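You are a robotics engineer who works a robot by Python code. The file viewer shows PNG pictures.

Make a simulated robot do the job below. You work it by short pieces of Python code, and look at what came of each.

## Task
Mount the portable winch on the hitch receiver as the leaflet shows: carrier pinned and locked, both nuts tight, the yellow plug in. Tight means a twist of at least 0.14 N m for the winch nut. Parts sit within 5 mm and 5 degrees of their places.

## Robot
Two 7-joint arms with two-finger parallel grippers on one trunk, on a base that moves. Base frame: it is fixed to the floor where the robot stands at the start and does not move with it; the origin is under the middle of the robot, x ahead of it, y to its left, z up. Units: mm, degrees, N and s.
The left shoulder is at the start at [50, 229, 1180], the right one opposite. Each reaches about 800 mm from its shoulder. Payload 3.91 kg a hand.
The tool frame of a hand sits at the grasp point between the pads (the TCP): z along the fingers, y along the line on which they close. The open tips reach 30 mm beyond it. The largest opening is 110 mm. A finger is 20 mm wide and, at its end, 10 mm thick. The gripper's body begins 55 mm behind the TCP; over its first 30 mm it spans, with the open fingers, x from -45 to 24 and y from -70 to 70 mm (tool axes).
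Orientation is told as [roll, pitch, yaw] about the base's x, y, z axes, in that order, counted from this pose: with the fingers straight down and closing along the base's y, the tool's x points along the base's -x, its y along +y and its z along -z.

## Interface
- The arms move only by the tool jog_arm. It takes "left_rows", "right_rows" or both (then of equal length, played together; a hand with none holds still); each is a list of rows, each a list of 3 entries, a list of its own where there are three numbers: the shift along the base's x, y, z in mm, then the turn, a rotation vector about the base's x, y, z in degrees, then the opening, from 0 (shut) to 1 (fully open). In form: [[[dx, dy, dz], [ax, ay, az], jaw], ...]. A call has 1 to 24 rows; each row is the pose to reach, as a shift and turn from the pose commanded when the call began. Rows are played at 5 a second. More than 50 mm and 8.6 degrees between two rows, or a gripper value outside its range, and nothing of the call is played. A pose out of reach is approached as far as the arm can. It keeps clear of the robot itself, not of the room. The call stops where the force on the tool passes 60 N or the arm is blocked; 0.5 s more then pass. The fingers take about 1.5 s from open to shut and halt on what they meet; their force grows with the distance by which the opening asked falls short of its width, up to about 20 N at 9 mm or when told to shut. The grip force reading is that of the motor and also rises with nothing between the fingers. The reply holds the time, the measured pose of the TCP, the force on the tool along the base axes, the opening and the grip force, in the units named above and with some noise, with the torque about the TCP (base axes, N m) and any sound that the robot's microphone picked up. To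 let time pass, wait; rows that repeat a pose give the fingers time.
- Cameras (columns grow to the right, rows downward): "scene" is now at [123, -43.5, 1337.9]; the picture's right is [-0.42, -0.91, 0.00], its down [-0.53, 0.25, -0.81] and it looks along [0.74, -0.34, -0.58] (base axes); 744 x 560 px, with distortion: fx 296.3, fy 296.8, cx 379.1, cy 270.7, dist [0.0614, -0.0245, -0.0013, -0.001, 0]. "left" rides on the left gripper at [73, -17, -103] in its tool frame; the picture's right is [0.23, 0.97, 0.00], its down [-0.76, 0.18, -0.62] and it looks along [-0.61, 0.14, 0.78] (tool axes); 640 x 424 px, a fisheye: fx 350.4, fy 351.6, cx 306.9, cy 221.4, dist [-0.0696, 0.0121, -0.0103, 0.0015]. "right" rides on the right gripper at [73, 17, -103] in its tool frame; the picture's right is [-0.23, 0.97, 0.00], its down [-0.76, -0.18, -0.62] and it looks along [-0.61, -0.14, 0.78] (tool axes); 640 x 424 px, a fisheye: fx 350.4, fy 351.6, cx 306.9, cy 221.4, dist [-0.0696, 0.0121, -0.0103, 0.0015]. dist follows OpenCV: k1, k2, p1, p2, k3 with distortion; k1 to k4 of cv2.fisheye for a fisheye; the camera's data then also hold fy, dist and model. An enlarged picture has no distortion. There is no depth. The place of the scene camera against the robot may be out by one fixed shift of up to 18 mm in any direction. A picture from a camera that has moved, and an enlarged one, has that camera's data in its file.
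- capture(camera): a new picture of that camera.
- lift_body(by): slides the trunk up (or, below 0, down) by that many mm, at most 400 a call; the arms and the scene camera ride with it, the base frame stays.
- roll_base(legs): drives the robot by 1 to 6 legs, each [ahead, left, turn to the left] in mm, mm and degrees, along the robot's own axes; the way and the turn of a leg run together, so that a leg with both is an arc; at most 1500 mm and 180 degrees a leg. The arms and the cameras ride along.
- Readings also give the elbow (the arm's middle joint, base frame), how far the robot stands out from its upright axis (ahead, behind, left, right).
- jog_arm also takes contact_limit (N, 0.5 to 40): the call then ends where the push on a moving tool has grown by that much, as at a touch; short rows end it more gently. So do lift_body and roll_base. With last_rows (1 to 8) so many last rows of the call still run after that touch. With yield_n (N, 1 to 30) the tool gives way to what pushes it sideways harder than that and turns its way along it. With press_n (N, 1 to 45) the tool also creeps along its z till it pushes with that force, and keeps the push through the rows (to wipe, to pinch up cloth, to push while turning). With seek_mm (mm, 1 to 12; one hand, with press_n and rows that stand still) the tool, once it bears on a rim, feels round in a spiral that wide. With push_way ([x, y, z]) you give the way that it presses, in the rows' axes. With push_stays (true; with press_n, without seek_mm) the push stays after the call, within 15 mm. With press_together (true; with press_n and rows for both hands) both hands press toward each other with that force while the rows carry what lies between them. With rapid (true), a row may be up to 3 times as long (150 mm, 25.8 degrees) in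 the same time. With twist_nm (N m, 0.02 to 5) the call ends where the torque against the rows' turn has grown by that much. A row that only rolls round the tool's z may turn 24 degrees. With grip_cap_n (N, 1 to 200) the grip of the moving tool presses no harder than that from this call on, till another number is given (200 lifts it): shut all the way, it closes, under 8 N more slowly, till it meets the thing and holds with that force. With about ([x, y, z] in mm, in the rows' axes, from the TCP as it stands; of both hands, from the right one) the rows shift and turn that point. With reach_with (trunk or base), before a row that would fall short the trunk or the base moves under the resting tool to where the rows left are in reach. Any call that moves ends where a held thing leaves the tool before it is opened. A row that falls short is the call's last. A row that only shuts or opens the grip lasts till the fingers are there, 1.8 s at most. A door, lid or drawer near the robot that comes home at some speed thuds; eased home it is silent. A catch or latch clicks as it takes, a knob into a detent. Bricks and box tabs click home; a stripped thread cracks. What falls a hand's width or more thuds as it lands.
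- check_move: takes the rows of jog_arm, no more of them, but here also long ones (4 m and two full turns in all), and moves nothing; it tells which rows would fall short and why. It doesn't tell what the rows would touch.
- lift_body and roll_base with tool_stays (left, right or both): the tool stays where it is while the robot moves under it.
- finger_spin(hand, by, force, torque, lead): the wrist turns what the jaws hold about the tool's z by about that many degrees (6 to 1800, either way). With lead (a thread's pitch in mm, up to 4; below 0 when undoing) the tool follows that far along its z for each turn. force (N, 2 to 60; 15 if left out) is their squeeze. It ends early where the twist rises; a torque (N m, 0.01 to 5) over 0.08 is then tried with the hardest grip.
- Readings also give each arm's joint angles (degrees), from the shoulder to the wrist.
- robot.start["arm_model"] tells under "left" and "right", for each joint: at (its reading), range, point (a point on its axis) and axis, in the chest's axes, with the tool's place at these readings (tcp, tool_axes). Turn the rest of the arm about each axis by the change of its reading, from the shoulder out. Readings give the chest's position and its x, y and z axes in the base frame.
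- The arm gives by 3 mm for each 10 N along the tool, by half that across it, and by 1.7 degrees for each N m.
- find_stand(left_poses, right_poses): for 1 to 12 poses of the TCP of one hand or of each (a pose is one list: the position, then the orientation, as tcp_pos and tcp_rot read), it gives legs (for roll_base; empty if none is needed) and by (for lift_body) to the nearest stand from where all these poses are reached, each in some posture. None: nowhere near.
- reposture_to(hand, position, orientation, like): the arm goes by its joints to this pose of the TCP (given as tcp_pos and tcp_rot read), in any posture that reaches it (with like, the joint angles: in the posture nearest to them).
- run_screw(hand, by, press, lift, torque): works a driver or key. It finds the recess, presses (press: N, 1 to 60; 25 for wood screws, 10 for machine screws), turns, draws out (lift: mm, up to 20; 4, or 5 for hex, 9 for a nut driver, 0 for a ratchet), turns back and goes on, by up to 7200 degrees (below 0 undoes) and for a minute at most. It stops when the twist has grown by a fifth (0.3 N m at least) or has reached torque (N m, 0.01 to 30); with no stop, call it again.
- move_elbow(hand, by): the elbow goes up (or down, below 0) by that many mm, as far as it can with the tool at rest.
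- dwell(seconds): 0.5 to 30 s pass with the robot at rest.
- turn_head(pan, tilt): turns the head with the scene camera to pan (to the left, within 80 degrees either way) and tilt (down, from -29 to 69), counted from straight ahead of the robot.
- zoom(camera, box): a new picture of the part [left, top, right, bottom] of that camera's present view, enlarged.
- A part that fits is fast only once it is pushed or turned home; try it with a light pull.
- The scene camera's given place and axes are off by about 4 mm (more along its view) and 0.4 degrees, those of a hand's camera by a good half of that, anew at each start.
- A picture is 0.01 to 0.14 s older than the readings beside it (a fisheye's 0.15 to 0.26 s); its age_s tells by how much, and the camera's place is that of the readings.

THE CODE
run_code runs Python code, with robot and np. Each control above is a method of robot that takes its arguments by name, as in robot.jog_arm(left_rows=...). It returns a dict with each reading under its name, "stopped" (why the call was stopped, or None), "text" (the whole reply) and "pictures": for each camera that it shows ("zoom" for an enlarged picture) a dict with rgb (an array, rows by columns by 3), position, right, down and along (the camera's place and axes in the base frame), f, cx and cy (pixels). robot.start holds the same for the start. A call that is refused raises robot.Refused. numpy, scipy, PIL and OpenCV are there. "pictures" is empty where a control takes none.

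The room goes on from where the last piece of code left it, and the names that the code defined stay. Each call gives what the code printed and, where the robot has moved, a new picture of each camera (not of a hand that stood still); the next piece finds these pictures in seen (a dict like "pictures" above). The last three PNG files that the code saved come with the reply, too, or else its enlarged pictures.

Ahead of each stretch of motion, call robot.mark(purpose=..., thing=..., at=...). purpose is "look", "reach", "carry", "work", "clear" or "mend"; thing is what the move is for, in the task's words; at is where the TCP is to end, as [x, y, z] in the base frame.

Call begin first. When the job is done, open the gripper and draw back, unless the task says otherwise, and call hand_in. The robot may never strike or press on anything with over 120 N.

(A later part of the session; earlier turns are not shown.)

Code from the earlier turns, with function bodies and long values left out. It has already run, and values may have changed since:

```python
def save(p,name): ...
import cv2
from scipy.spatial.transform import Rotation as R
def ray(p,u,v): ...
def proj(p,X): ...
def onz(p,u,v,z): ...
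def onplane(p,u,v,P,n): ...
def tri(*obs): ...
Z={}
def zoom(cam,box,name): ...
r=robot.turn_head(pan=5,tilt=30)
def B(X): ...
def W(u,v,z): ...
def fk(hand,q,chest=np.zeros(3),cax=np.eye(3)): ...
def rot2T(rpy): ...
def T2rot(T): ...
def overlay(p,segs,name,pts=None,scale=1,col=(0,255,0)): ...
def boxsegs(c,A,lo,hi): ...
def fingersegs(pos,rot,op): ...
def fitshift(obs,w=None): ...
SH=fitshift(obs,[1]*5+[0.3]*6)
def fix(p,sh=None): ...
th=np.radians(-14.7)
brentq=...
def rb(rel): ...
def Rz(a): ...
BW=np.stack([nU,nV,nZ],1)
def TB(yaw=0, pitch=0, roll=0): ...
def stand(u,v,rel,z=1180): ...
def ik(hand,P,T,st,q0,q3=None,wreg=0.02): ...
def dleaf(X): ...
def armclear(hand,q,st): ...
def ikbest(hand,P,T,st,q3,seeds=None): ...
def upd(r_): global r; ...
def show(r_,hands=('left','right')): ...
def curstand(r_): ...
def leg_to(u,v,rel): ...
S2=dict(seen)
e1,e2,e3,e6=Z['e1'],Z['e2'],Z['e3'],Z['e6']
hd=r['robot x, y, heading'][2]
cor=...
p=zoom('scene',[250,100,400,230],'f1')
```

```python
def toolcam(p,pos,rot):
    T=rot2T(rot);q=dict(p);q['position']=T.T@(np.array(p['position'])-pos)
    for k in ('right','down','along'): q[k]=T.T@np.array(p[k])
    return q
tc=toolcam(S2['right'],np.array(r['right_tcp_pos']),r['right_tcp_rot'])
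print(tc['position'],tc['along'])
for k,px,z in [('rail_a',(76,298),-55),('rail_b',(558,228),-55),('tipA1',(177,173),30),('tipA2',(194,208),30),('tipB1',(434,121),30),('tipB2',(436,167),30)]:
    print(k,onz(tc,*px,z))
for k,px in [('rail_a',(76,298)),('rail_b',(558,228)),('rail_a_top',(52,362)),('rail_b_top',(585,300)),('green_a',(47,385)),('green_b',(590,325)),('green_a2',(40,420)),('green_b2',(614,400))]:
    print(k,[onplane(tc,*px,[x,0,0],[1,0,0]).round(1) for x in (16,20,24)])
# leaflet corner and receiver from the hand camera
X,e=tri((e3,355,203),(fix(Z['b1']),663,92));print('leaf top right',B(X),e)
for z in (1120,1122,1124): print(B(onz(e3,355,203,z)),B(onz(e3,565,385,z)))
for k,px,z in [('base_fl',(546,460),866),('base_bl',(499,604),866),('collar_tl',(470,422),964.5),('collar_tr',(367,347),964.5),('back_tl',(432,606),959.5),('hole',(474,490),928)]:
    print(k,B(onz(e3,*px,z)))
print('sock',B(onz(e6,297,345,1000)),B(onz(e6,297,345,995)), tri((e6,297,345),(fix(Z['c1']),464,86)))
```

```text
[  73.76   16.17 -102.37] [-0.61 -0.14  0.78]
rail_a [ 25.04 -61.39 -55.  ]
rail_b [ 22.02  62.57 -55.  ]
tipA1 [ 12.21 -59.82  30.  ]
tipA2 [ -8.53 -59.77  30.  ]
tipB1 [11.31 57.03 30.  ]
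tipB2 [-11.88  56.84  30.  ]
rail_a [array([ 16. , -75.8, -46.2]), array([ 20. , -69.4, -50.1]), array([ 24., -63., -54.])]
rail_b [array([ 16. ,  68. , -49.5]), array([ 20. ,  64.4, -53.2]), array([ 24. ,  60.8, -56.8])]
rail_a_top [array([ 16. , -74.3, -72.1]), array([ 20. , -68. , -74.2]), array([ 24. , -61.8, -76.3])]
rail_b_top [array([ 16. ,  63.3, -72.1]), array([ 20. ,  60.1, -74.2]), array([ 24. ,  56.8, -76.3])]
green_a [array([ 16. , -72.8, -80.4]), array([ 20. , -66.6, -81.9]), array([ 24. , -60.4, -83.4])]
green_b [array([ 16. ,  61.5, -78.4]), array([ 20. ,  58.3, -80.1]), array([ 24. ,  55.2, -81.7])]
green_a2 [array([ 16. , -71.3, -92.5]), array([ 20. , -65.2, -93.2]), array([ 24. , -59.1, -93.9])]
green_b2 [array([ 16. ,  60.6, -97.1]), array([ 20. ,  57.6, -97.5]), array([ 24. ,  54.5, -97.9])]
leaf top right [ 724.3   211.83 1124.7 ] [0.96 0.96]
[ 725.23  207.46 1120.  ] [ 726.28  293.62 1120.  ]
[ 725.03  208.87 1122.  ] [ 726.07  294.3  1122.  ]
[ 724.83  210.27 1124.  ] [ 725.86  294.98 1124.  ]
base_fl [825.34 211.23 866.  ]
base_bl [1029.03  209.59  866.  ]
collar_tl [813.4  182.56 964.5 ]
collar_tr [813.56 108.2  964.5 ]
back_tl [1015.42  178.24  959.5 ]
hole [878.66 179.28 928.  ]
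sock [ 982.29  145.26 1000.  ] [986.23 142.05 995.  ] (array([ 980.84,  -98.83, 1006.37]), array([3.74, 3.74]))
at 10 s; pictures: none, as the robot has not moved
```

```python
def curq(h): return np.array(r[h+'_joint angles'],float)
def curP(h): return np.array(r[h+'_tcp_pos'],float)
def curT(h): return rot2T(r[h+'_tcp_rot'])
st=curstand(r)
Ph=W(1008,420,1040);Th=TB(-91.3)
for q3 in (-100,-115,-130):
    qh,e=ik('right',Ph,Th,st,np.array([90,42,q3,50,97,-70,138.]),q3)
    qg,e2_=ik('right',W(1014.8,424.5,894),Th,st,qh,q3)
    print(qh.round(),e,armclear('right',qh,st),qg.round(),e2_,armclear('right',qg,st))
qh,e=ik('right',Ph,Th,st,np.array([90,42,-115,50,97,-70,138.]),-115)
for t in np.linspace(0,1,11):
    q=curq('right')*(1-t)+qh*t;p,T,pts_,_=fk('right',q,*st)
    print(round(t,1),B(p).round(),B(T[:,2]).round(2),armclear('right',q,st),dleaf(p+30*T[:,2]).round())
```

```text
[  92.   53. -100.   57.   96.  -83.  144.] 0.003468738578641566 ([142, 164, 284], array([ 810.,  196., 1263.])) [  74.   43. -100.   38.   99.  -68.  135.] 0.011597501678049054 ([84, 99, 288], array([ 799.,  245., 1192.]))
[  99.   52. -115.   57.  105.  -78.  143.] 0.002984683251660276 ([157, 182, 284], array([ 810.,  201., 1285.])) [  79.   42. -115.   38.  112.  -64.  134.] 0.013122186437754521 ([97, 111, 288], array([ 801.,  253., 1207.]))
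[ 106.   49. -130.   57.  115.  -73.  141.] 0.0028398279067110223 ([172, 201, 284], array([ 807.,  210., 1307.])) [  84.   39. -130.   38.  125.  -61.  132.] 0.014820577801884524 ([108, 122, 288], array([ 801.,  264., 1221.]))
0.0 [ 761.  418. 1255.] [ 0.  0. -1.] ([256, 324, 270], array([ 732.,  119., 1452.])) [108.]
0.1 [ 831.  368. 1262.] [ 0.    0.12 -0.99] ([256, 321, 292], array([ 725.,   65., 1430.])) [150.]
0.2 [ 883.  316. 1246.] [-0.02  0.22 -0.97] ([252, 307, 300], array([ 721.,   25., 1395.])) [181.]
0.3 [ 919.  276. 1207.] [-0.06  0.31 -0.95] ([243, 285, 291], array([ 723.,    1., 1351.])) [197.]
0.4 [ 941.  259. 1154.] [-0.11  0.38 -0.92] ([229, 258, 275], array([ 732.,   -5., 1306.])) [208.]
0.5 [ 950.  268. 1097.] [-0.18  0.41 -0.89] ([209, 227, 264], array([ 746.,    7., 1267.])) [222.]
0.6 [ 952.  296. 1048.] [-0.24  0.4  -0.89] ([184, 196, 260], array([ 763.,   34., 1238.])) [238.]
0.7 [ 952.  334. 1013.] [-0.28  0.34 -0.9 ] ([157, 170, 261], array([ 782.,   72., 1224.])) [254.]
0.8 [958. 372. 998.] [-0.26  0.25 -0.93] ([138, 155, 264], array([ 798.,  116., 1228.])) [267.]
0.9 [ 975.  402. 1005.] [-0.17  0.13 -0.98] ([137, 158, 270], array([ 808.,  160., 1249.])) [282.]
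1.0 [1008.  420. 1040.] [-0. -0. -1.] ([157, 182, 284], array([ 810.,  201., 1285.])) [301.]
at 10 s; pictures: none, as the robot has not moved
```

```python
Ph=W(1010,422,1050)
qh,e=ik('right',Ph,Th,st,np.array([90,42,-120,50,97,-70,138.]),-120)
robot.mark(purpose='reach',thing='carrier',at=[float(x) for x in W(1014.8,424.5,894)])
upd(robot.reposture_to(hand='right',position=[float(x) for x in Ph],orientation=[float(x) for x in T2rot(Th)],like=[float(x) for x in qh]));show(r,('right',))
```

```text
stopped: None t 14.5
right B [1008.73  422.81 1051.5 ] rot [  0.    0.  -91.4] F [-0.65 -0.69 -0.2 ] M [-0.01 -0.02  0.02] open 110.0 gf 0.0 q [ 100.   52. -115.   56.  105.  -80.  142.] elb [ 808.  204. 1287.] [158, 184, 287]
base [ 294.66  306.92 1257.9 ] 49.7 head [-45.1, 42.1]
at 14 s; pictures: scene, right
```

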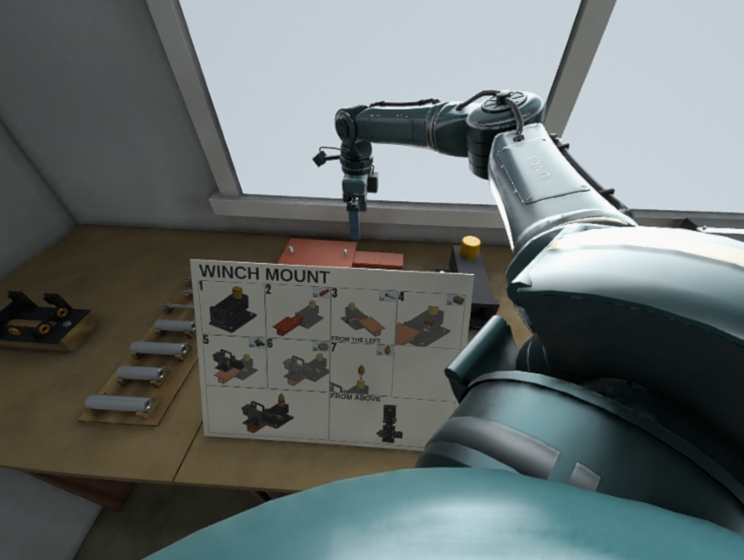

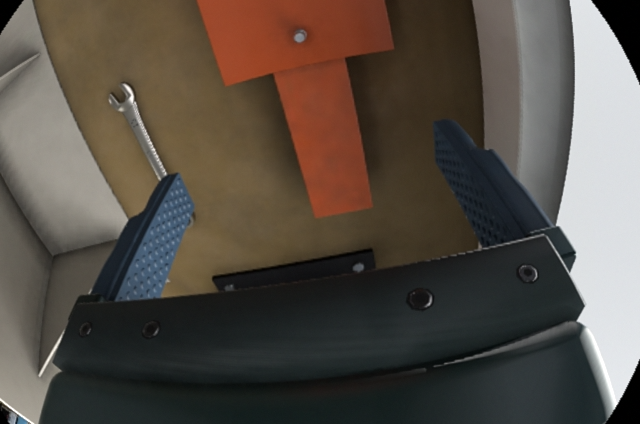

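```python
S3=dict(seen)
g1=zoom('right',[190,0,420,230],'g1')
g2=zoom('right',[195,225,395,310],'g2')
```

```text
at 14 s; pictures: g1.png, g2.png
```

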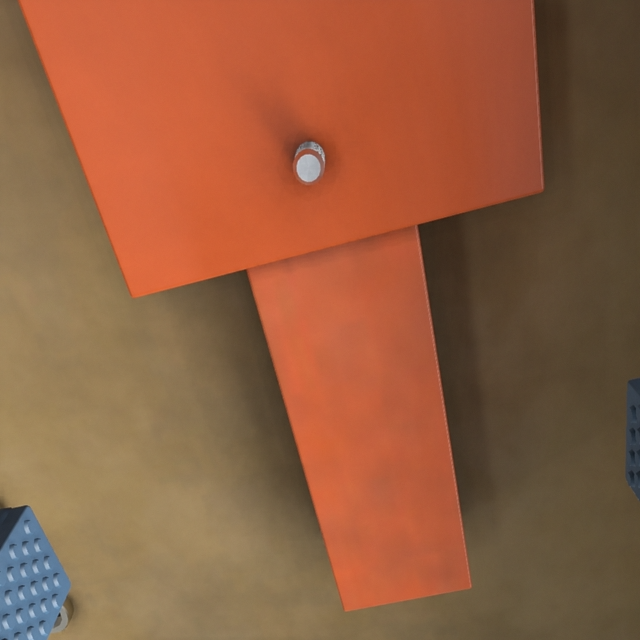

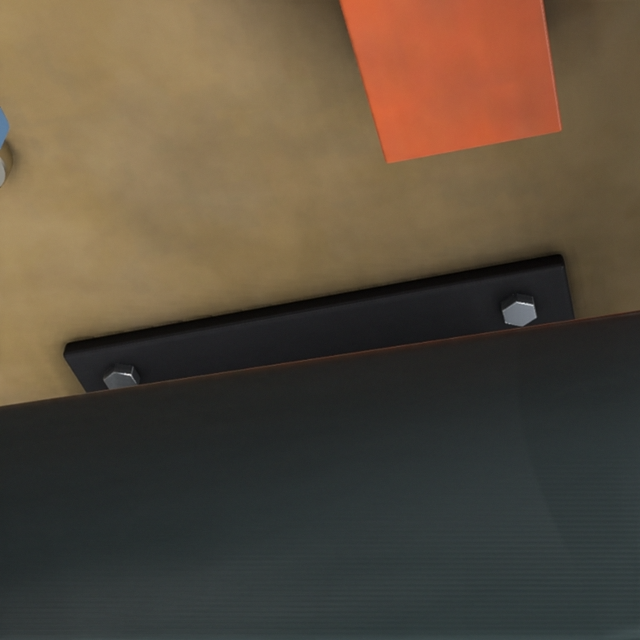

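```python
for k,a,b,z in [('tip_near_top',(345,611),(89,170),910.8),('tip_far_top',(471,588),(54,239),910.8),('pl_near_front',(133,297),(344,263),915),('pl_far_front',(544,190),(246,402),915),('stud1',(308,167),(320,372),931)]:
    X,e=tri((g1,*a),(e2,*b));print(k,B(X),e,B(onz(g1,*a,z)))
print(B(onz(g1,248,270,910.8)),B(onz(g1,417,226,910.8)))
print('base',B(onz(g2,66,343,860)),B(onz(g2,562,253,860)),B(onz(g2,64,354,866)),B(onz(g2,565,266,866)))
```

```text
tip_near_top [988.28 306.39 908.27] [0.99 0.99] [988.24 309.37 910.8 ]
tip_far_top [1039.76  304.36  906.76] [0.77 0.77] [1039.13  308.27  910.8 ]
pl_near_front [955.22 441.33 911.98] [2.8 2.8] [955.16 444.6  915.  ]
pl_far_front [1079.18  439.51  908.23] [1.96 1.96] [1076.78  442.76  915.  ]
stud1 [1016.84  463.09  927.9 ] [3.12 3.12] [1015.83  466.4   931.  ]
[990.3  442.37 910.8 ] [1041.36  441.62  910.8 ]
base [830.36 211.9  860.  ] [1034.09  211.78  860.  ] [830.88 211.82 866.  ] [1034.18  210.64  866.  ]
at 14 s; pictures: none, as the robot has not moved
```

```python
from scipy.interpolate import PchipInterpolator
from scipy.spatial.transform import Slerp
JAW={'left':1.0,'right':1.0}
def mkrows(h,wps,n=None,vmax=40,wmax=7,P0=None,T0=None,ease=True):
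    # wps: list of (P,T,jaw) in world; smooth path through them
    P0=curP(h) if P0 is None else P0;T0=curT(h) if T0 is None else T0
    Ps=[P0];Ts=[T0];Js=[JAW[h]]
    for P,T,j in wps:
        Ps.append(Ps[-1] if P is None else np.array(P,float));Ts.append(Ts[-1] if T is None else T);Js.append(Js[-1] if j is None else j)
    d=[max(np.linalg.norm(Ps[i+1]-Ps[i])/vmax,np.degrees(R.from_matrix(Ts[i+1]@Ts[i].T).magnitude())/wmax,0.05) for i in range(len(wps))]
    s=np.r_[0,np.cumsum(d)]
    fP=PchipInterpolator(s,np.array(Ps));fT=Slerp(s,R.from_matrix(np.array(Ts)))
    auto=n is None
    if auto: n=int(np.ceil(s[-1]*1.15+1))
    while True:
        t=np.arange(1,n+1)/n
        if ease:
            a=min(0.5,2.0/n)
            tt=np.linspace(0,1,401);w=np.minimum(1,np.minimum(tt,1-tt)/a+0.15);c=np.r_[0,np.cumsum((w[1:]+w[:-1])/2)];t=np.interp(t,tt,c/c[-1])
        ss=np.clip(t*s[-1],0,s[-1]);PP=fP(ss);TT=fT(ss)
        dp=np.linalg.norm(np.diff(np.vstack([P0,PP]),axis=0),axis=1).max()
        RR=R.concatenate([R.from_matrix(T0),TT]);da=np.degrees((RR[1:]*RR[:-1].inv()).magnitude()).max()
        if (dp<=49 and da<=8.4) or not auto: break
        n+=1
    return [(PP[i],TT[i].as_matrix(),float(np.interp(ss[i],s,Js))) for i in range(n)]
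def rel(poses,P0,T0):
    return [[[float(x) for x in P-P0],[float(x) for x in np.degrees(R.from_matrix(T@T0.T).as_rotvec())],float(np.clip(j,0,1))] for P,T,j in poses]
def play(pl=None,pr=None,**kw):
    seq={h:list(p) for h,p in (('left',pl),('right',pr)) if p}
    n=max(len(p) for p in seq.values())
    for h in seq: seq[h]+=[seq[h][-1]]*(n-len(seq[h]))
    ref={h:(curP(h),curT(h)) for h in seq}
    k=int(np.ceil(n/24));m=int(np.ceil(n/k))
    for i in range(0,n,m):
        a={h+'_rows':rel(seq[h][i:i+m],*ref[h]) for h in seq}
        upd(robot.jog_arm(**a,**kw))
        for h in seq:
            last=seq[h][i:i+m][-1];ref[h]=(last[0],last[1]);JAW[h]=last[2]
        if r['stopped']: break
    return r
def go(h,wps,n=None,vmax=40,wmax=7,hold=0,**kw):
    p=mkrows(h,wps,n,vmax,wmax);p=p+[p[-1]]*hold
    return play(**{'pl' if h=='left' else 'pr':p},**kw)
def step(h,d,n=1,rv=(0,0,0),jaw=None,hold=0,**kw):
    # straight shift d (bench axes) from the commanded pose
    j=JAW[h] if jaw is None else jaw;d=BW@np.array(d,float);rv=BW@np.array(rv,float)
    rows=[[[float(x) for x in d*(i+1)/n],[float(x) for x in rv*(i+1)/n],j] for i in range(n)]
    rows+=[rows[-1]]*hold
    upd(robot.jog_arm(**{h+'_rows':rows},**kw));JAW[h]=j;return r
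def mark(p,t,P): robot.mark(purpose=p,thing=t,at=[float(x) for x in P])
go('right',[(W(1015,426,955),TB(-91.3),0.7)],vmax=25);show(r,('right',))
```

```text
stopped: None t 16.0
right B [1016.14  425.27  953.9 ] rot [  0.1  -0.1 -91.2] F [-0.44  0.5   0.2 ] M [0.01 0.   0.  ] open 76.8 gf 0.1 q [  87.   47. -112.   47.  106.  -70.  139.] elb [ 809.  231. 1236.] [121, 140, 286]
base [ 294.66  306.92 1258.2 ] 49.7 head [-45.1, 42.1]
at 16 s; pictures: scene, right
```

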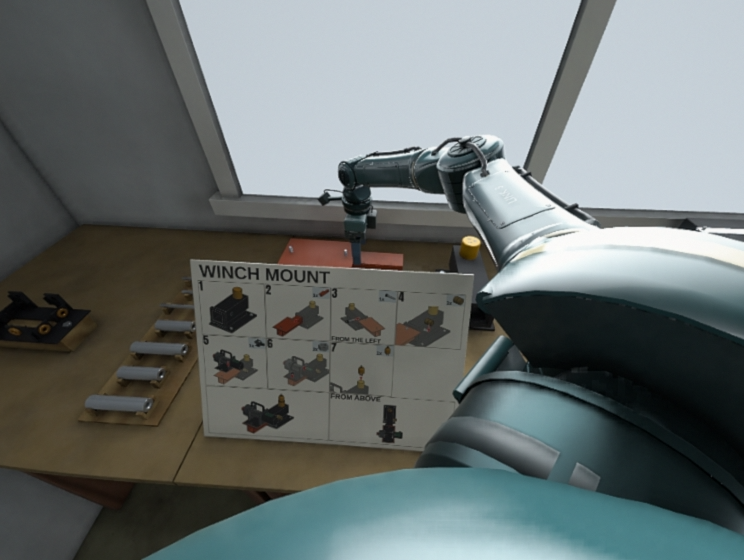

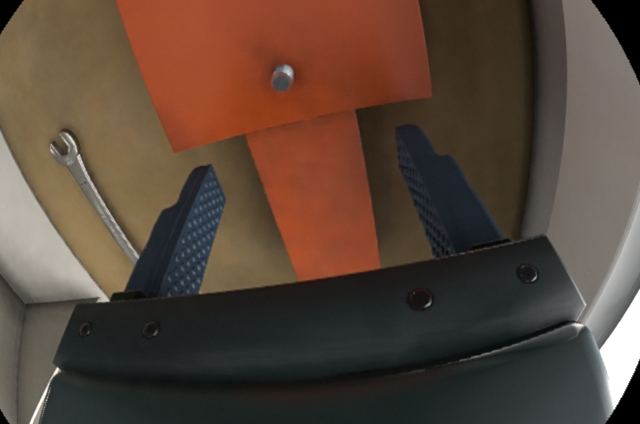

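```python
S4=dict(seen);r4=r
h1=zoom('right',[150,20,460,290],'h1')
overlay(h1,fingersegs(curP('right'),r['right_tcp_rot'],r['right_opening']),'h1o.png')
```

```text
at 16 s; pictures: h1.png, h1o.png
```

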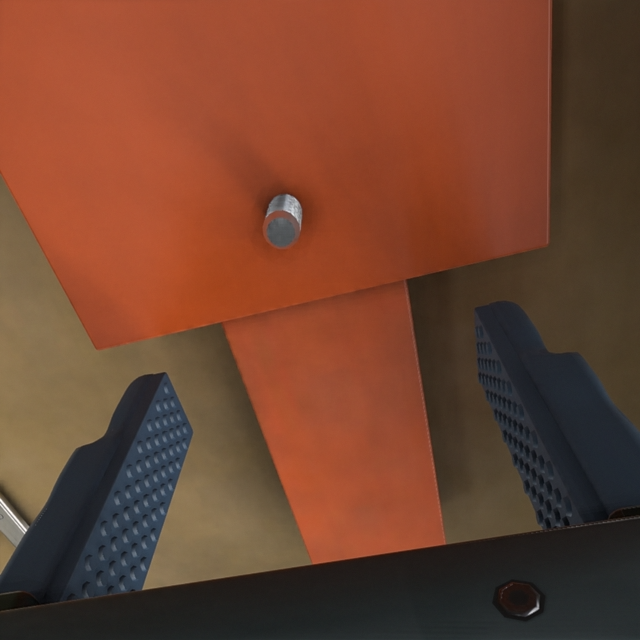

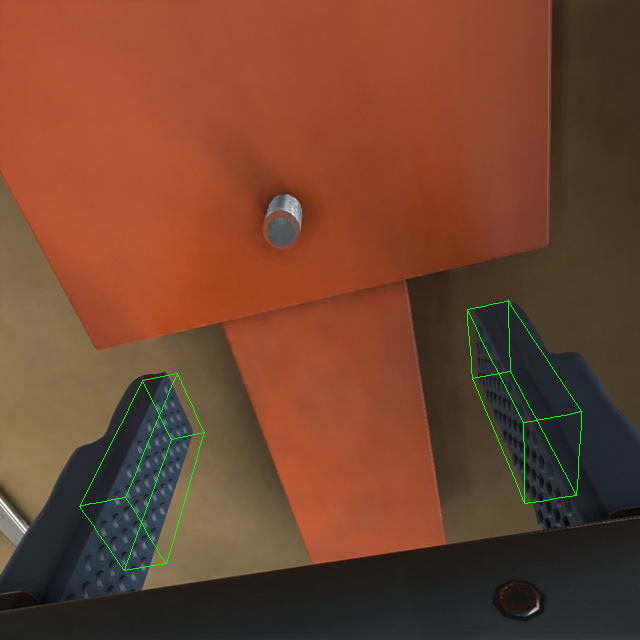

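```python
for k,a,b,c in [('pl_near_front',(97,350),(133,297),(344,263)),('pl_far_front',(549,245),(544,190),(246,402)),('stud1',(282,231),(308,167),(320,372))]:
    X,e=tri((h1,*a),(g1,*b));X2,e2_=tri((h1,*a),(g1,*b),(e2,*c));print(k,B(X),e,B(X2),e2_,B(onz(h1,*a,915)))
print(B(onz(h1,224,323,910.8)),B(onz(h1,407,281,910.8)),B(onz(h1,314,563,910.8)),B(onz(h1,446,544,910.8)))
```

```text
pl_near_front [955.07 444.12 914.06] [0.34 0.34] [954.84 441.91 912.11] [1.35 2.14 3.46] [955.78 444.19 915.  ]
pl_far_front [1075.76  443.92  920.17] [0.04 0.04] [1079.23  439.45  908.35] [0.23 2.06 1.86] [1077.38  441.9   915.  ]
stud1 [1016.4   466.14  931.68] [0.63 0.63] [1016.73  463.62  927.46] [1.15 2.55 3.69] [1014.66  461.54  915.  ]
[991.4  441.19 910.8 ] [1042.27  440.13  910.8 ] [989.85 340.03 910.8 ] [1040.45  337.62  910.8 ]
at 16 s; pictures: none, as the robot has not moved
```

```python
go('right',[(W(1016.5,430,895),TB(-91.1),0.62)],vmax=18);show(r,('right',))
if not r['stopped']:
    step('right',(0,0,0),jaw=0.0);show(r,('right',))
```

```text
stopped: None t 17.4
right B [1017.25  428.56  894.5 ] rot [ -0.2   0.5 -91.1] F [ 0.87 -2.15  0.7 ] M [0.07 0.07 0.13] open 67.6 gf 0.0 q [  78.   41. -111.   36.  109.  -66.  133.] elb [ 799.  258. 1201.] [91, 105, 291]
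base [ 294.69  306.82 1261.  ] 49.7 head [-45.1, 42.1]
stopped: None t 18.8
right B [1014.49  429.6   894.4 ] rot [ -0.1   0.3 -90.7] F [-3.47 -4.12  2.2 ] M [ 0.05 -0.09  0.25] open 50.8 gf 19.9 q [  78.   41. -111.   36.  109.  -66.  133.] elb [ 799.  258. 1201.] [91, 105, 289]
base [ 294.57  306.89 1261.  ] 49.7 head [-45.1, 42.1]
at 19 s; pictures: scene, right
```

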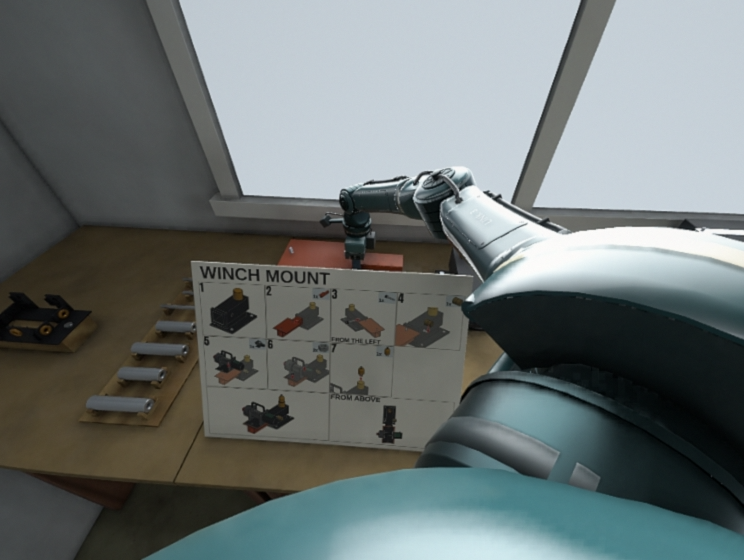

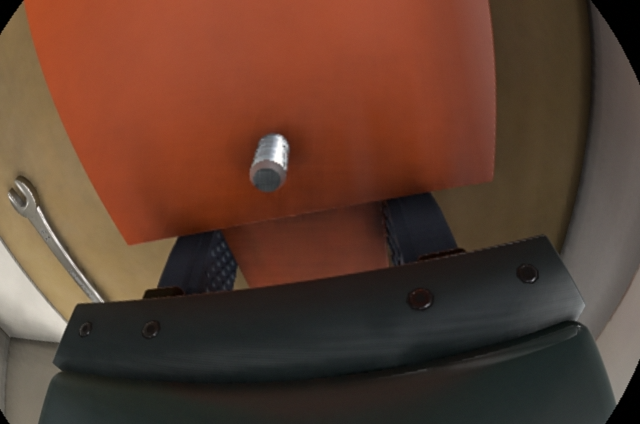

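```python
S5=dict(seen);r5=r
mark('carry','carrier',W(695,152,937))
step('right',(0,0,25),n=4,hold=2);show(r,('right',))
```

```text
stopped: None t 20.1
right B [1016.49  430.64  913.4 ] rot [  0.   -0.1 -90.7] F [ -0.06   0.61 -15.6 ] M [-0.22 -0.14  0.19] open 50.2 gf 19.5 q [  81.   43. -111.   40.  107.  -67.  135.] elb [ 804.  247. 1216.] [103, 120, 289]
base [ 294.57  306.89 1261.9 ] 49.7 head [-45.1, 42.1]
at 20 s; pictures: scene, right
```

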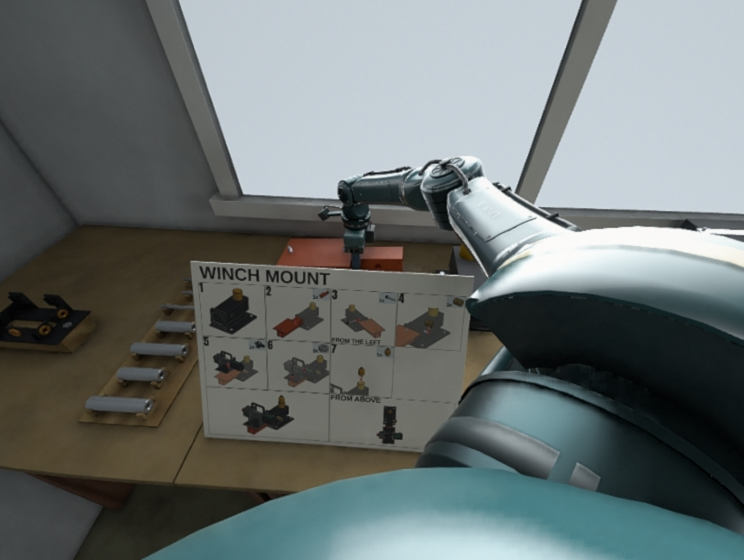

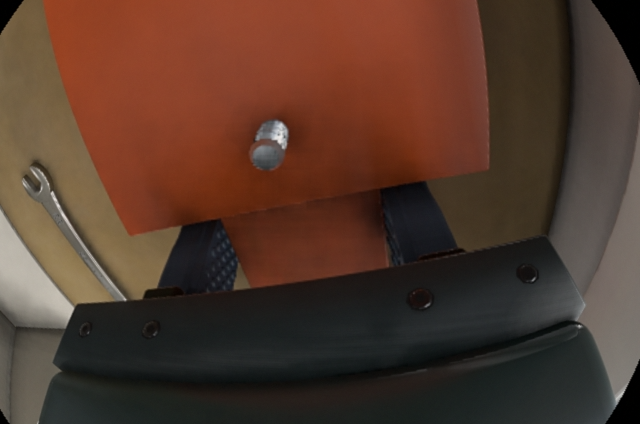

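```python
S6=dict(seen);r6=r
zoom('scene',[270,200,420,300],'i1')
for nm,p in (('S2',S2['right']),):
    for k,px in dict(ring=(208,47),open=(297,95),open_a=(305,89),open_b=(296,107)).items(): print(nm,k,B(onz(p,*px,864)))
for k,px in dict(open=(122,98),oa=(108,100),ob=(134,92),mid=(160,170)).items(): print('S3',k,B(onz(S3['right'],*px,864)))
print('foot',B(onz(S3['right'],68,130,862)),B(onz(S3['right'],100,190,862)),B(onz(S3['right'],45,40,862)))
# carrier pose in the tool before and after the lift
for S_,r_,px in ((S5,r5,[(129,245),(494,180),(267,179)]),(S6,r6,[(132,235),(490,168),(267,155)])):
    tc=toolcam(S_['right'],np.array(r_['right_tcp_pos']),r_['right_tcp_rot'])
    a,b=[ray(tc,*x) for x in px[:2]]
    z=brentq(lambda z:np.linalg.norm(onz(tc,*px[0],z)-onz(tc,*px[1],z))-120,-50,30)
    print(onz(tc,*px[0],z),onz(tc,*px[1],z),onz(tc,*px[2],z-17))
```

```text
S2 ring [845.46 304.65 864.  ]
S2 open [837.12 455.73 864.  ]
S2 open_a [822.62 459.58 864.  ]
S2 open_b [853.62 465.72 864.  ]
S3 open [836.69 460.92 864.  ]
S3 oa [820.08 465.81 864.  ]
S3 ob [852.15 461.1  864.  ]
S3 mid [841.51 373.91 864.  ]
foot [748.89 457.99 862.  ] [749.41 374.46 862.  ] [767.68 567.76 862.  ]
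[ 15.32 -57.49 -24.83] [ 14.07  62.5  -24.83] [ 37.54   2.06 -41.83]
[ 16.44 -58.75 -19.41] [ 15.71  61.24 -19.41] [ 41.04   1.19 -36.41]
at 20 s; pictures: i1.png
```

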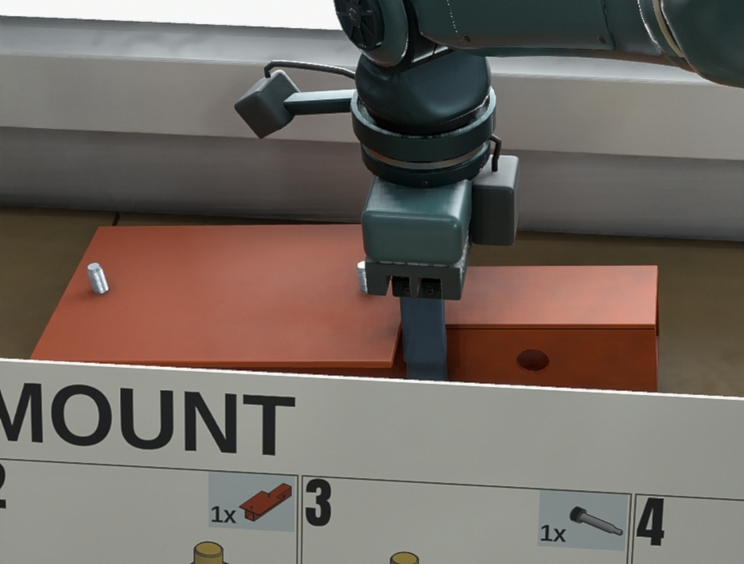

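```python
def cap(c): return robot.capture(camera=c)['pictures'][c]
za=zoom('right',[200,100,340,240],'j1')
upd(robot.dwell(seconds=3));show(r,('right',))
zb=zoom('right',[200,100,340,240],'j2')
a=cv2.cvtColor(za['rgb'],cv2.COLOR_RGB2GRAY).astype(np.float32);b=cv2.cvtColor(zb['rgb'],cv2.COLOR_RGB2GRAY).astype(np.float32)
print(cv2.phaseCorrelate(a[50:400,150:480],b[50:400,150:480]),za['f'])
```

```text
stopped: None t 23.1
right B [1016.52  430.54  913.4 ] rot [ -0.1   0.  -90.7] F [ -1.24  -0.01 -14.6 ] M [-0.1  -0.08  0.17] open 50.8 gf 20.3 q [  81.   43. -111.   40.  107.  -67.  135.] elb [ 804.  247. 1216.] [104, 120, 289]
base [ 294.66  306.92 1261.9 ] 49.7 head [-45.1, 42.1]
((-0.0236639721122458, -6.597651175222069), 0.7191516465316584) 1475.3
at 23 s; pictures: scene, j1.png, j2.png
```

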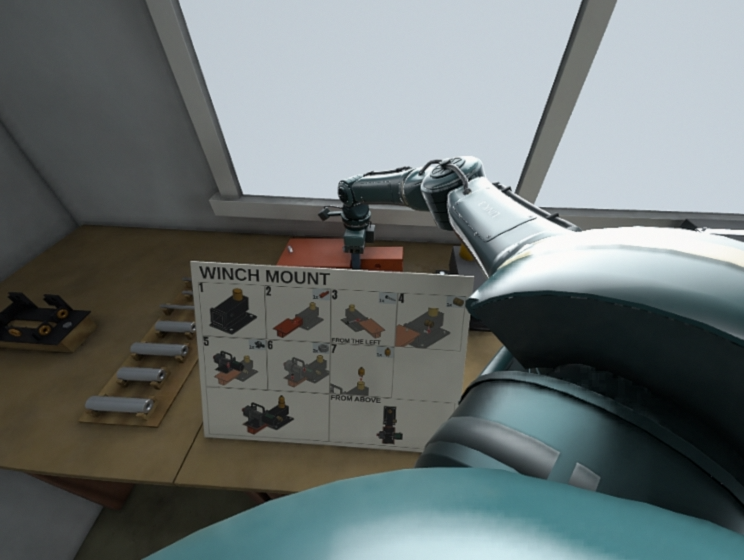

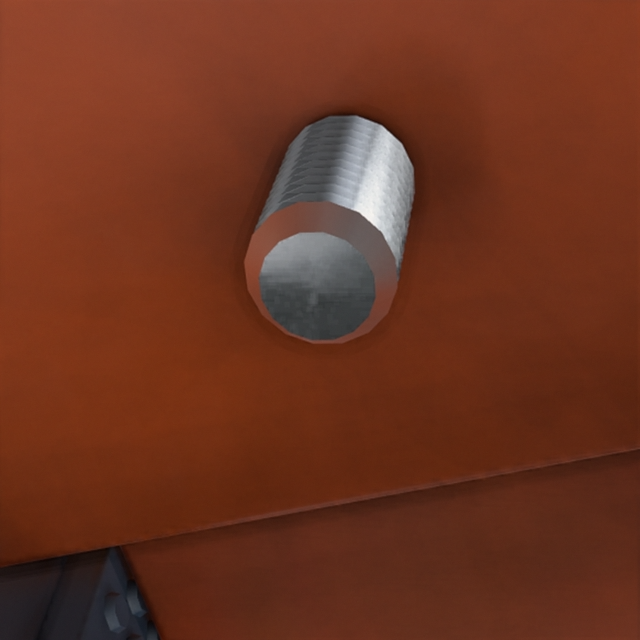

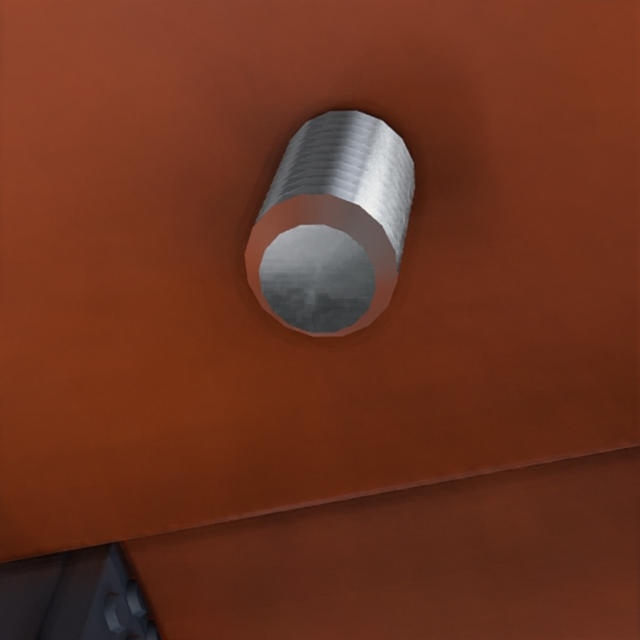

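```python
mark('carry','carrier',W(905,430,896))
step('right',(0,0,-25),n=4,hold=2);show(r,('right',))
S7=cap('right')
```

```text
stopped: None t 24.4
right B [1017.29  429.19  898.6 ] rot [  0.1   0.9 -91. ] F [-4.16 -5.02  1.2 ] M [ 0.25 -0.29  0.15] open 50.8 gf 20.1 q [  78.   41. -109.   36.  108.  -66.  133.] elb [ 800.  257. 1202.] [91, 105, 291]
base [ 294.59  306.8  1259.9 ] 49.7 head [-45.1, 42.1]
at 24 s; pictures: scene, right
```

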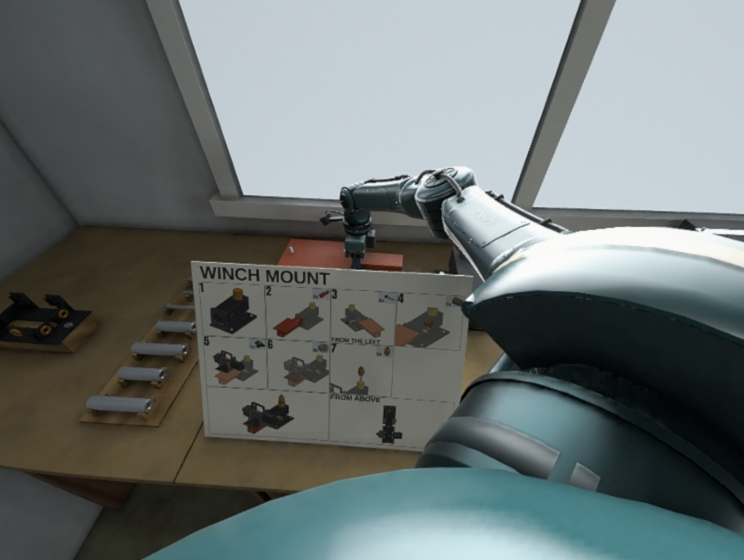

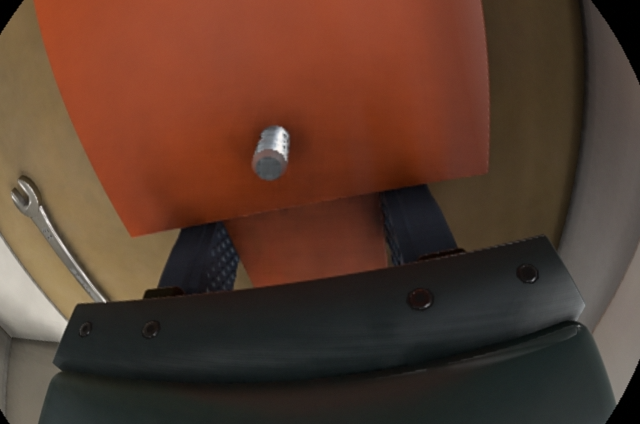

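```python
st=curstand(r);q=curq('right')
for uu in (1015,960,905):
    q,e=ik('right',W(uu,430,898),TB(-90),st,q,-110);print(uu,q.round(),round(e,1),armclear('right',q,st))
# carrier frame: origin at tip centre, x toward the tip (insertion direction), yaw 0 = inserted
def carpose(tipB,yaw,pitch=0): return W(*tipB),BW@Rz(yaw)@R.from_euler('y',-pitch,degrees=True).as_matrix()
def loc(yaw,pitch): return BW.T@TB(yaw,pitch)
GR=(np.array([-50,0,9.]),loc(180,0))
for nmL,GL in (('cam up',(np.array([-323-4,0,25.4-12]),loc(180,-45))),('cam down',(np.array([-323-4,0,25.4-12]),loc(0,45)))):
  print(nmL,GL[1].round(2).T)
  for nm,st_,tip,yaw in [('pick',(370,330,0,1220),(905,308,885.4),-90),('up',(370,330,0,1270),(905,308,1185),-90),('pre',(170,200,15,1220),(810,154,928),0),('in',(170,200,15,1220),(850,154,928),0),('pre2',(180,130,0,1220),(810,154,928),0),('pre3',(200,100,30,1220),(810,154,928),0)]:
    st=stand(*st_);P,C=carpose(tip,yaw)
    for h,G in (('right',GR),('left',GL)):
        if h=='right' and nmL=='cam down': continue
        seeds=[[90,30,-100,70,100,-80,q7] for q7 in (-120,0,120)] if h=='right' else [[90,30,-100,70,-70,80,q7] for q7 in (-120,0,120)]
        q,e=ikbest(h,P+C@G[0],C@G[1],st,-105,seeds)
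        print(' ',nm,h,q.round(),round(e,1),armclear(h,q,st))
```

```text
1015 [  78.   42. -110.   38.  107.  -66.  133.] 0.0 ([93, 108, 288], array([ 800.,  254., 1203.]))
960 [  81.   51. -110.   62.   98.  -63.  150.] 0.0 ([108, 126, 233], array([ 808.,  207., 1220.]))
905 [  82.   56. -110.   79.   91.  -63.  163.] 0.0 ([116, 124, 179], array([ 808.,  181., 1225.]))
cam up [[ 0.71 -0.    0.71]
 [-0.   -1.    0.  ]
 [ 0.71 -0.   -0.71]]
  pick right [  82.   -2. -105.   52.   92.  -73.  -35.] 0.0 ([94, 55, 180], array([ 725.,  133., 1170.]))
  pick left [  76.   48. -105.   54.  -33.   68. -105.] 0.0 ([171, 137, 235], array([ 633.,  777., 1162.]))
  up right [ 111.   -1. -105.   55.  116.  -90.  -37.] 0.0 ([260, 258, 272], array([ 711.,  128., 1375.]))
  up left [ 106.   55. -105.   66.  -37.   84.  -81.] 0.0 ([271, 252, 263], array([ 607.,  803., 1318.]))
  pre right [  88.   31. -105.   72.   94.  -74. -124.] 0.0 ([335, 68, 67], array([ 581.,  -74., 1206.]))
  pre left [  61.   -8. -104.  114. -164.  106.  102.] 0.0 ([233, 233, 261], array([ 431.,  443., 1070.]))
  in right [  87.   25. -105.   57.   97.  -75. -133.] 0.0 ([305, 92, 93], array([ 586.,  -44., 1201.]))
  in left [  67.   -8. -104.  108. -158.   98.  102.] 0.0 ([235, 235, 227], array([ 445.,  449., 1099.]))
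  pre2 right [  85.   -9. -105.   35.   99.  -78. -137.] 0.0 ([320, 68, 67], array([ 532.,  -32., 1187.]))
  pre2 left [  65.   13. -108.  134. -164.  114.  115.] 0.3 ([176, 176, 261], array([ 504.,  412., 1083.]))
  pre3 right [  89.   42. -105.   87.   90.  -74. -105.] 0.0 ([350, 68, 68], array([ 665., -119., 1209.]))
  pre3 left [  67.    1. -110.  126. -164.   96.   98.] 0.4 ([288, 288, 261], array([ 382.,  452., 1095.]))
cam down [[-0.71 -0.   -0.71]
 [ 0.    1.    0.  ]
 [ 0.71  0.   -0.71]]
  pick left [  76.   48. -105.   54.  -33.   68.   75.] 0.0 ([171, 137, 235], array([ 633.,  777., 1162.]))
  up left [ 106.   55. -105.   66.  -37.   84.   99.] 0.0 ([271, 252, 263], array([ 606.,  803., 1318.]))
  pre left [  64.   -9. -105.  114. -161.  105.  -76.] 0.0 ([233, 233, 261], array([ 437.,  441., 1082.]))
  in left [  69.   -8. -105.  108. -157.   97.  -76.] 0.0 ([236, 236, 227], array([ 448.,  447., 1108.]))
  pre2 left [  65.   13. -108.  134. -164.  114.  -65.] 0.2 ([176, 176, 261], array([ 504.,  411., 1083.]))
  pre3 left [  68.    1. -110.  126. -164.   96.  -82.] 0.3 ([287, 287, 261], array([ 382.,  452., 1095.]))
at 24 s; pictures: none, as the robot has not moved
```

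```python
def estep(h,d,n,rv=(0,0,0),jaw=None,hold=0,**kw):
    # eased straight shift d (bench axes) from the commanded pose
    j0=JAW[h];j=j0 if jaw is None else jaw;d=BW@np.array(d,float);rv=BW@np.array(rv,float)
    t=np.arange(1,n+1)/n;s=0.5*t+0.5*(1-np.cos(np.pi*t))/2
    rows=[[[float(x) for x in d*k],[float(x) for x in rv*k],float(j0+(j-j0)*k)] for k in s]
    rows+=[rows[-1]]*hold
    upd(robot.jog_arm(**{h+'_rows':rows},**kw));JAW[h]=j;return r
estep('right',(-110,0,0),11,rv=(0,0,2));show(r,('right',))
```

```text
stopped: None t 27.0
right B [911.06 432.13 899.  ] rot [  0.    0.8 -90.1] F [ 6.04 -0.17  0.4 ] M [ 0.13  0.33 -0.37] open 50.8 gf 19.9 q [  87.   54. -119.   77.   96.  -58.  162.] elb [ 808.  192. 1241.] [124, 133, 186]
base [ 294.66  306.92 1258.8 ] 49.7 head [-45.1, 42.1]
at 27 s; pictures: scene, right
```

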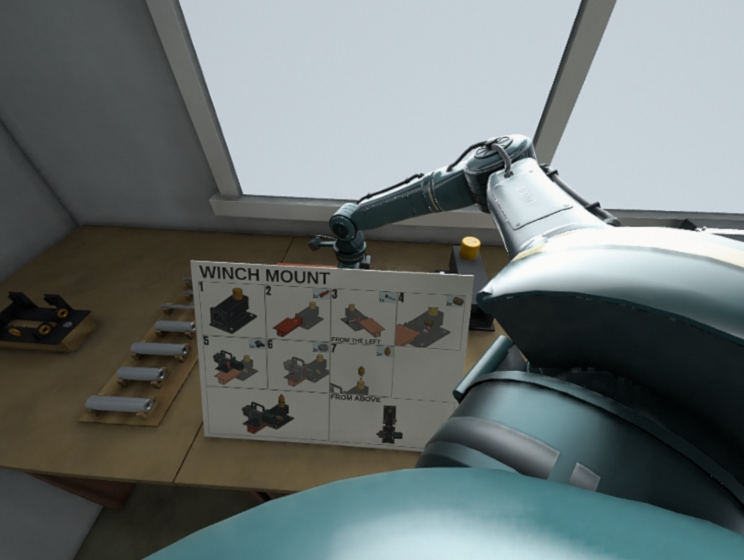

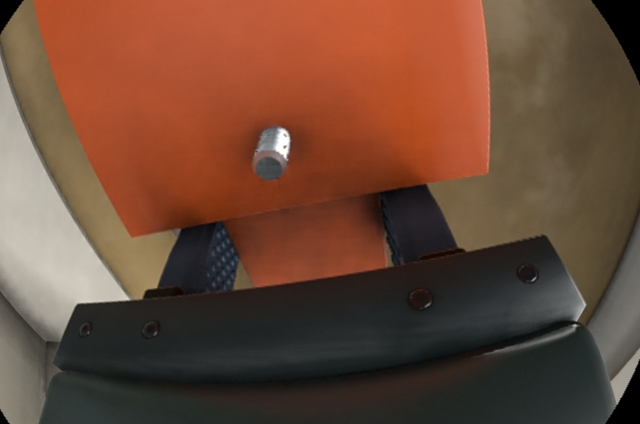

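```python
mark('reach','carrier',W(911,362,895))
step('right',(0,0,0),jaw=0.66)
go('right',[(W(910,428,965),TB(-88),0.68),(W(912,400,1030),TB(-30),None),(W(912,365,1060),TB(90),None)],wmax=8,vmax=35);show(r,('right',))
l1=leg_to(322,322,12);print(l1)
```

```text
stopped: None t 34.6
right B [ 908.38  362.37 1055.3 ] rot [-0.  -0.9 91.2] F [ 0.83 -0.4  -0.2 ] M [ 0.01  0.01 -0.03] open 74.4 gf 0.1 q [ 105.   74. -111.   96.   94.  -82.  -21.] elb [ 791.   88. 1282.] [182, 182, 191]
base [ 294.66  306.92 1261.7 ] 49.7 head [-45.1, 42.1]
[31.77371675877416, -1.0910853013226371, -37.7]
at 35 s; pictures: scene, right
```

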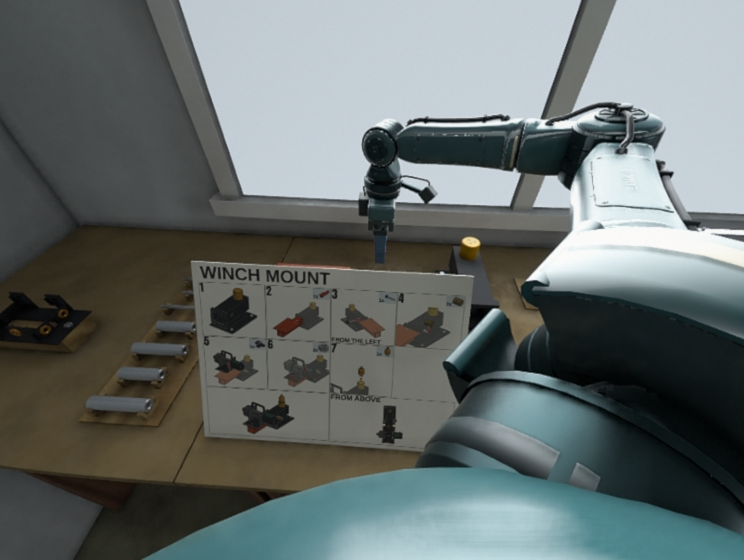

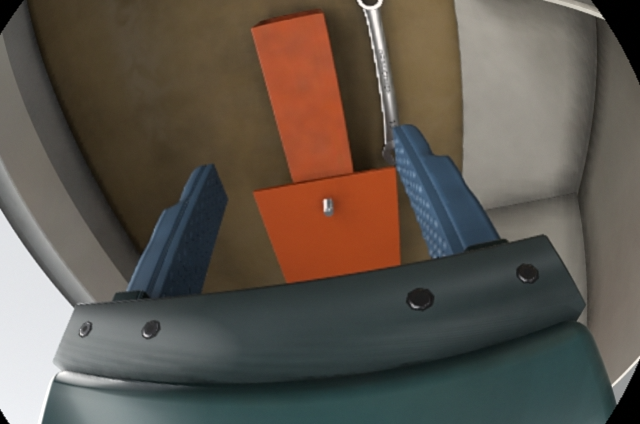

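```python
S8=dict(seen);k1=zoom('right',[235,0,420,230],'k1')
def legs_to(*targets):
    x,y,hd=r['robot x, y, heading'];out=[]
    for u,v,rl in targets:
        t=np.radians(rl+np.degrees(th)-hd);P=W(u,v,0)
        d=Rz(-hd-np.degrees(t)/2)@(P-[x,y,0]);k=np.sinc(t/2/np.pi)
        out.append([float(d[0]/k),float(d[1]/k),float(np.degrees(t))]);x,y,hd=P[0],P[1],hd+np.degrees(t)
    return out
lg=legs_to((322,320,12),(366,326,0));print(lg)
mark('reach','carrier',W(911,640,898))
upd(robot.roll_base(legs=lg,tool_stays='right'));show(r)
upd(robot.turn_head(pan=15,tilt=45));show(r,())
```

```text
[[30.729394824686654, -2.839480809000686, -37.7], [44.46736282439488, 1.370382269327271, -11.999999999999996]]
stopped: None t 42.4
left B [ 715.76  645.35 1281.6 ] rot [-0.1  0.  -0.2] F [-0.36 -0.2   0.3 ] M [-0.04 -0.01  0.02] open 109.8 gf 0.1 q [ 124.   68.  -88.  111.  -64.  115. -131.] elb [ 527.  834. 1335.] [316, 316, 293]
right B [ 906.65  363.05 1055.2 ] rot [-0.1 -0.8 91. ] F [-0.38  1.04  0.4 ] M [ 0.01 -0.02  0.03] open 74.4 gf 0.1 q [  95.   -2. -103.   55.  102.  -82.  -36.] elb [ 723.  126. 1280.] [182, 158, 191]
base [ 364.06  329.67 1257.8 ] -0.10000000000000142 head [-45.1, 42.1]
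stopped: None t 44.1
base [ 364.16  329.7  1257.8 ] -0.10000000000000142 head [15.0, 44.9]
at 44 s; pictures: scene, left, k1.png
```

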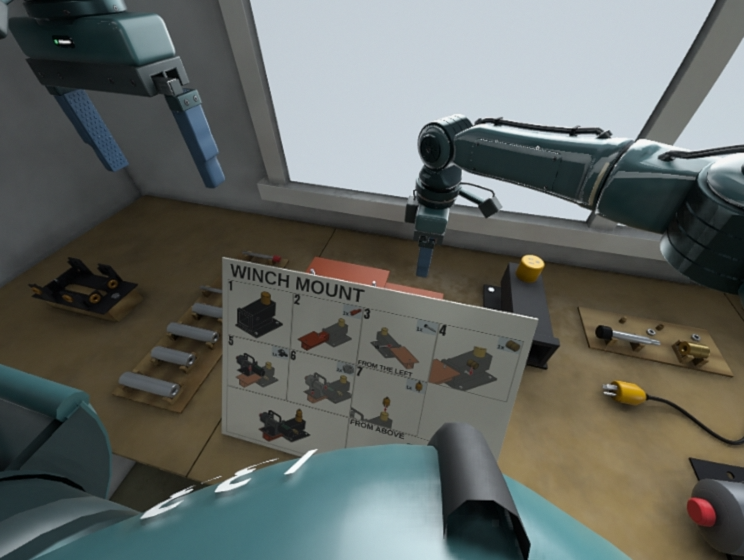

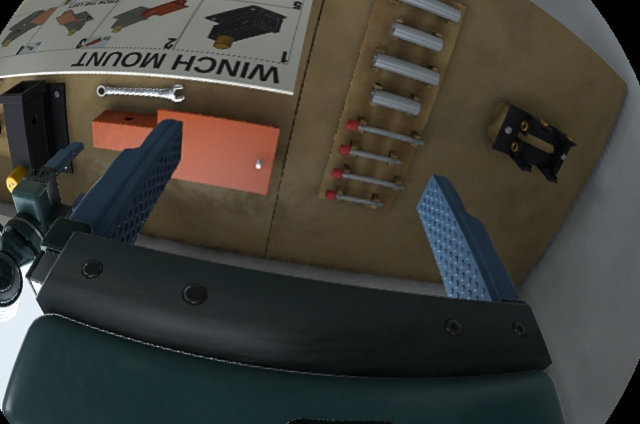

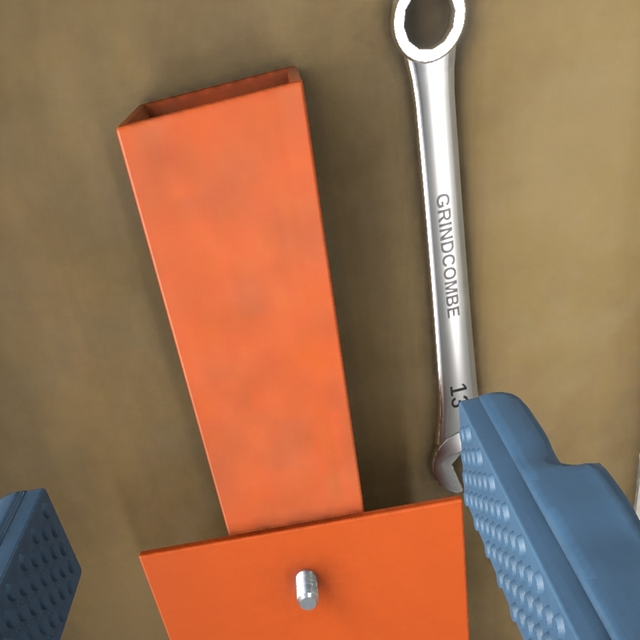

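```python
S9=dict(seen);r9=r
l1=zoom('left',[150,80,400,230],'l1')
l2=zoom('scene',[570,295,744,420],'l2')
l3=zoom('scene',[470,245,580,380],'l3')
for k,px,z in [('tip_far',(117,128),910.8),('tip_near',(303,81),910.8),('tipb_far',(141,104),860),('tipb_near',(297,66),860),('pl_far',(140,555),915),('pl_near',(465,499),915),('t_far',(229,536),910.8),('t_near',(364,511),910.8),('stud',(308,604),932)]:
    print(k,B(onz(k1,*px,z)))
```

```text
tip_far [936.82 309.24 910.8 ]
tip_near [885.33 309.15 910.8 ]
tipb_far [936.05 309.03 860.  ]
tipb_near [884.92 309.42 860.  ]
pl_far [971.48 443.31 915.  ]
pl_near [848.82 443.79 915.  ]
t_far [936.94 444.5  910.8 ]
t_near [885.14 443.99 910.8 ]
stud [911.13 466.6  932.  ]
at 44 s; pictures: l1.png, l2.png, l3.png
```

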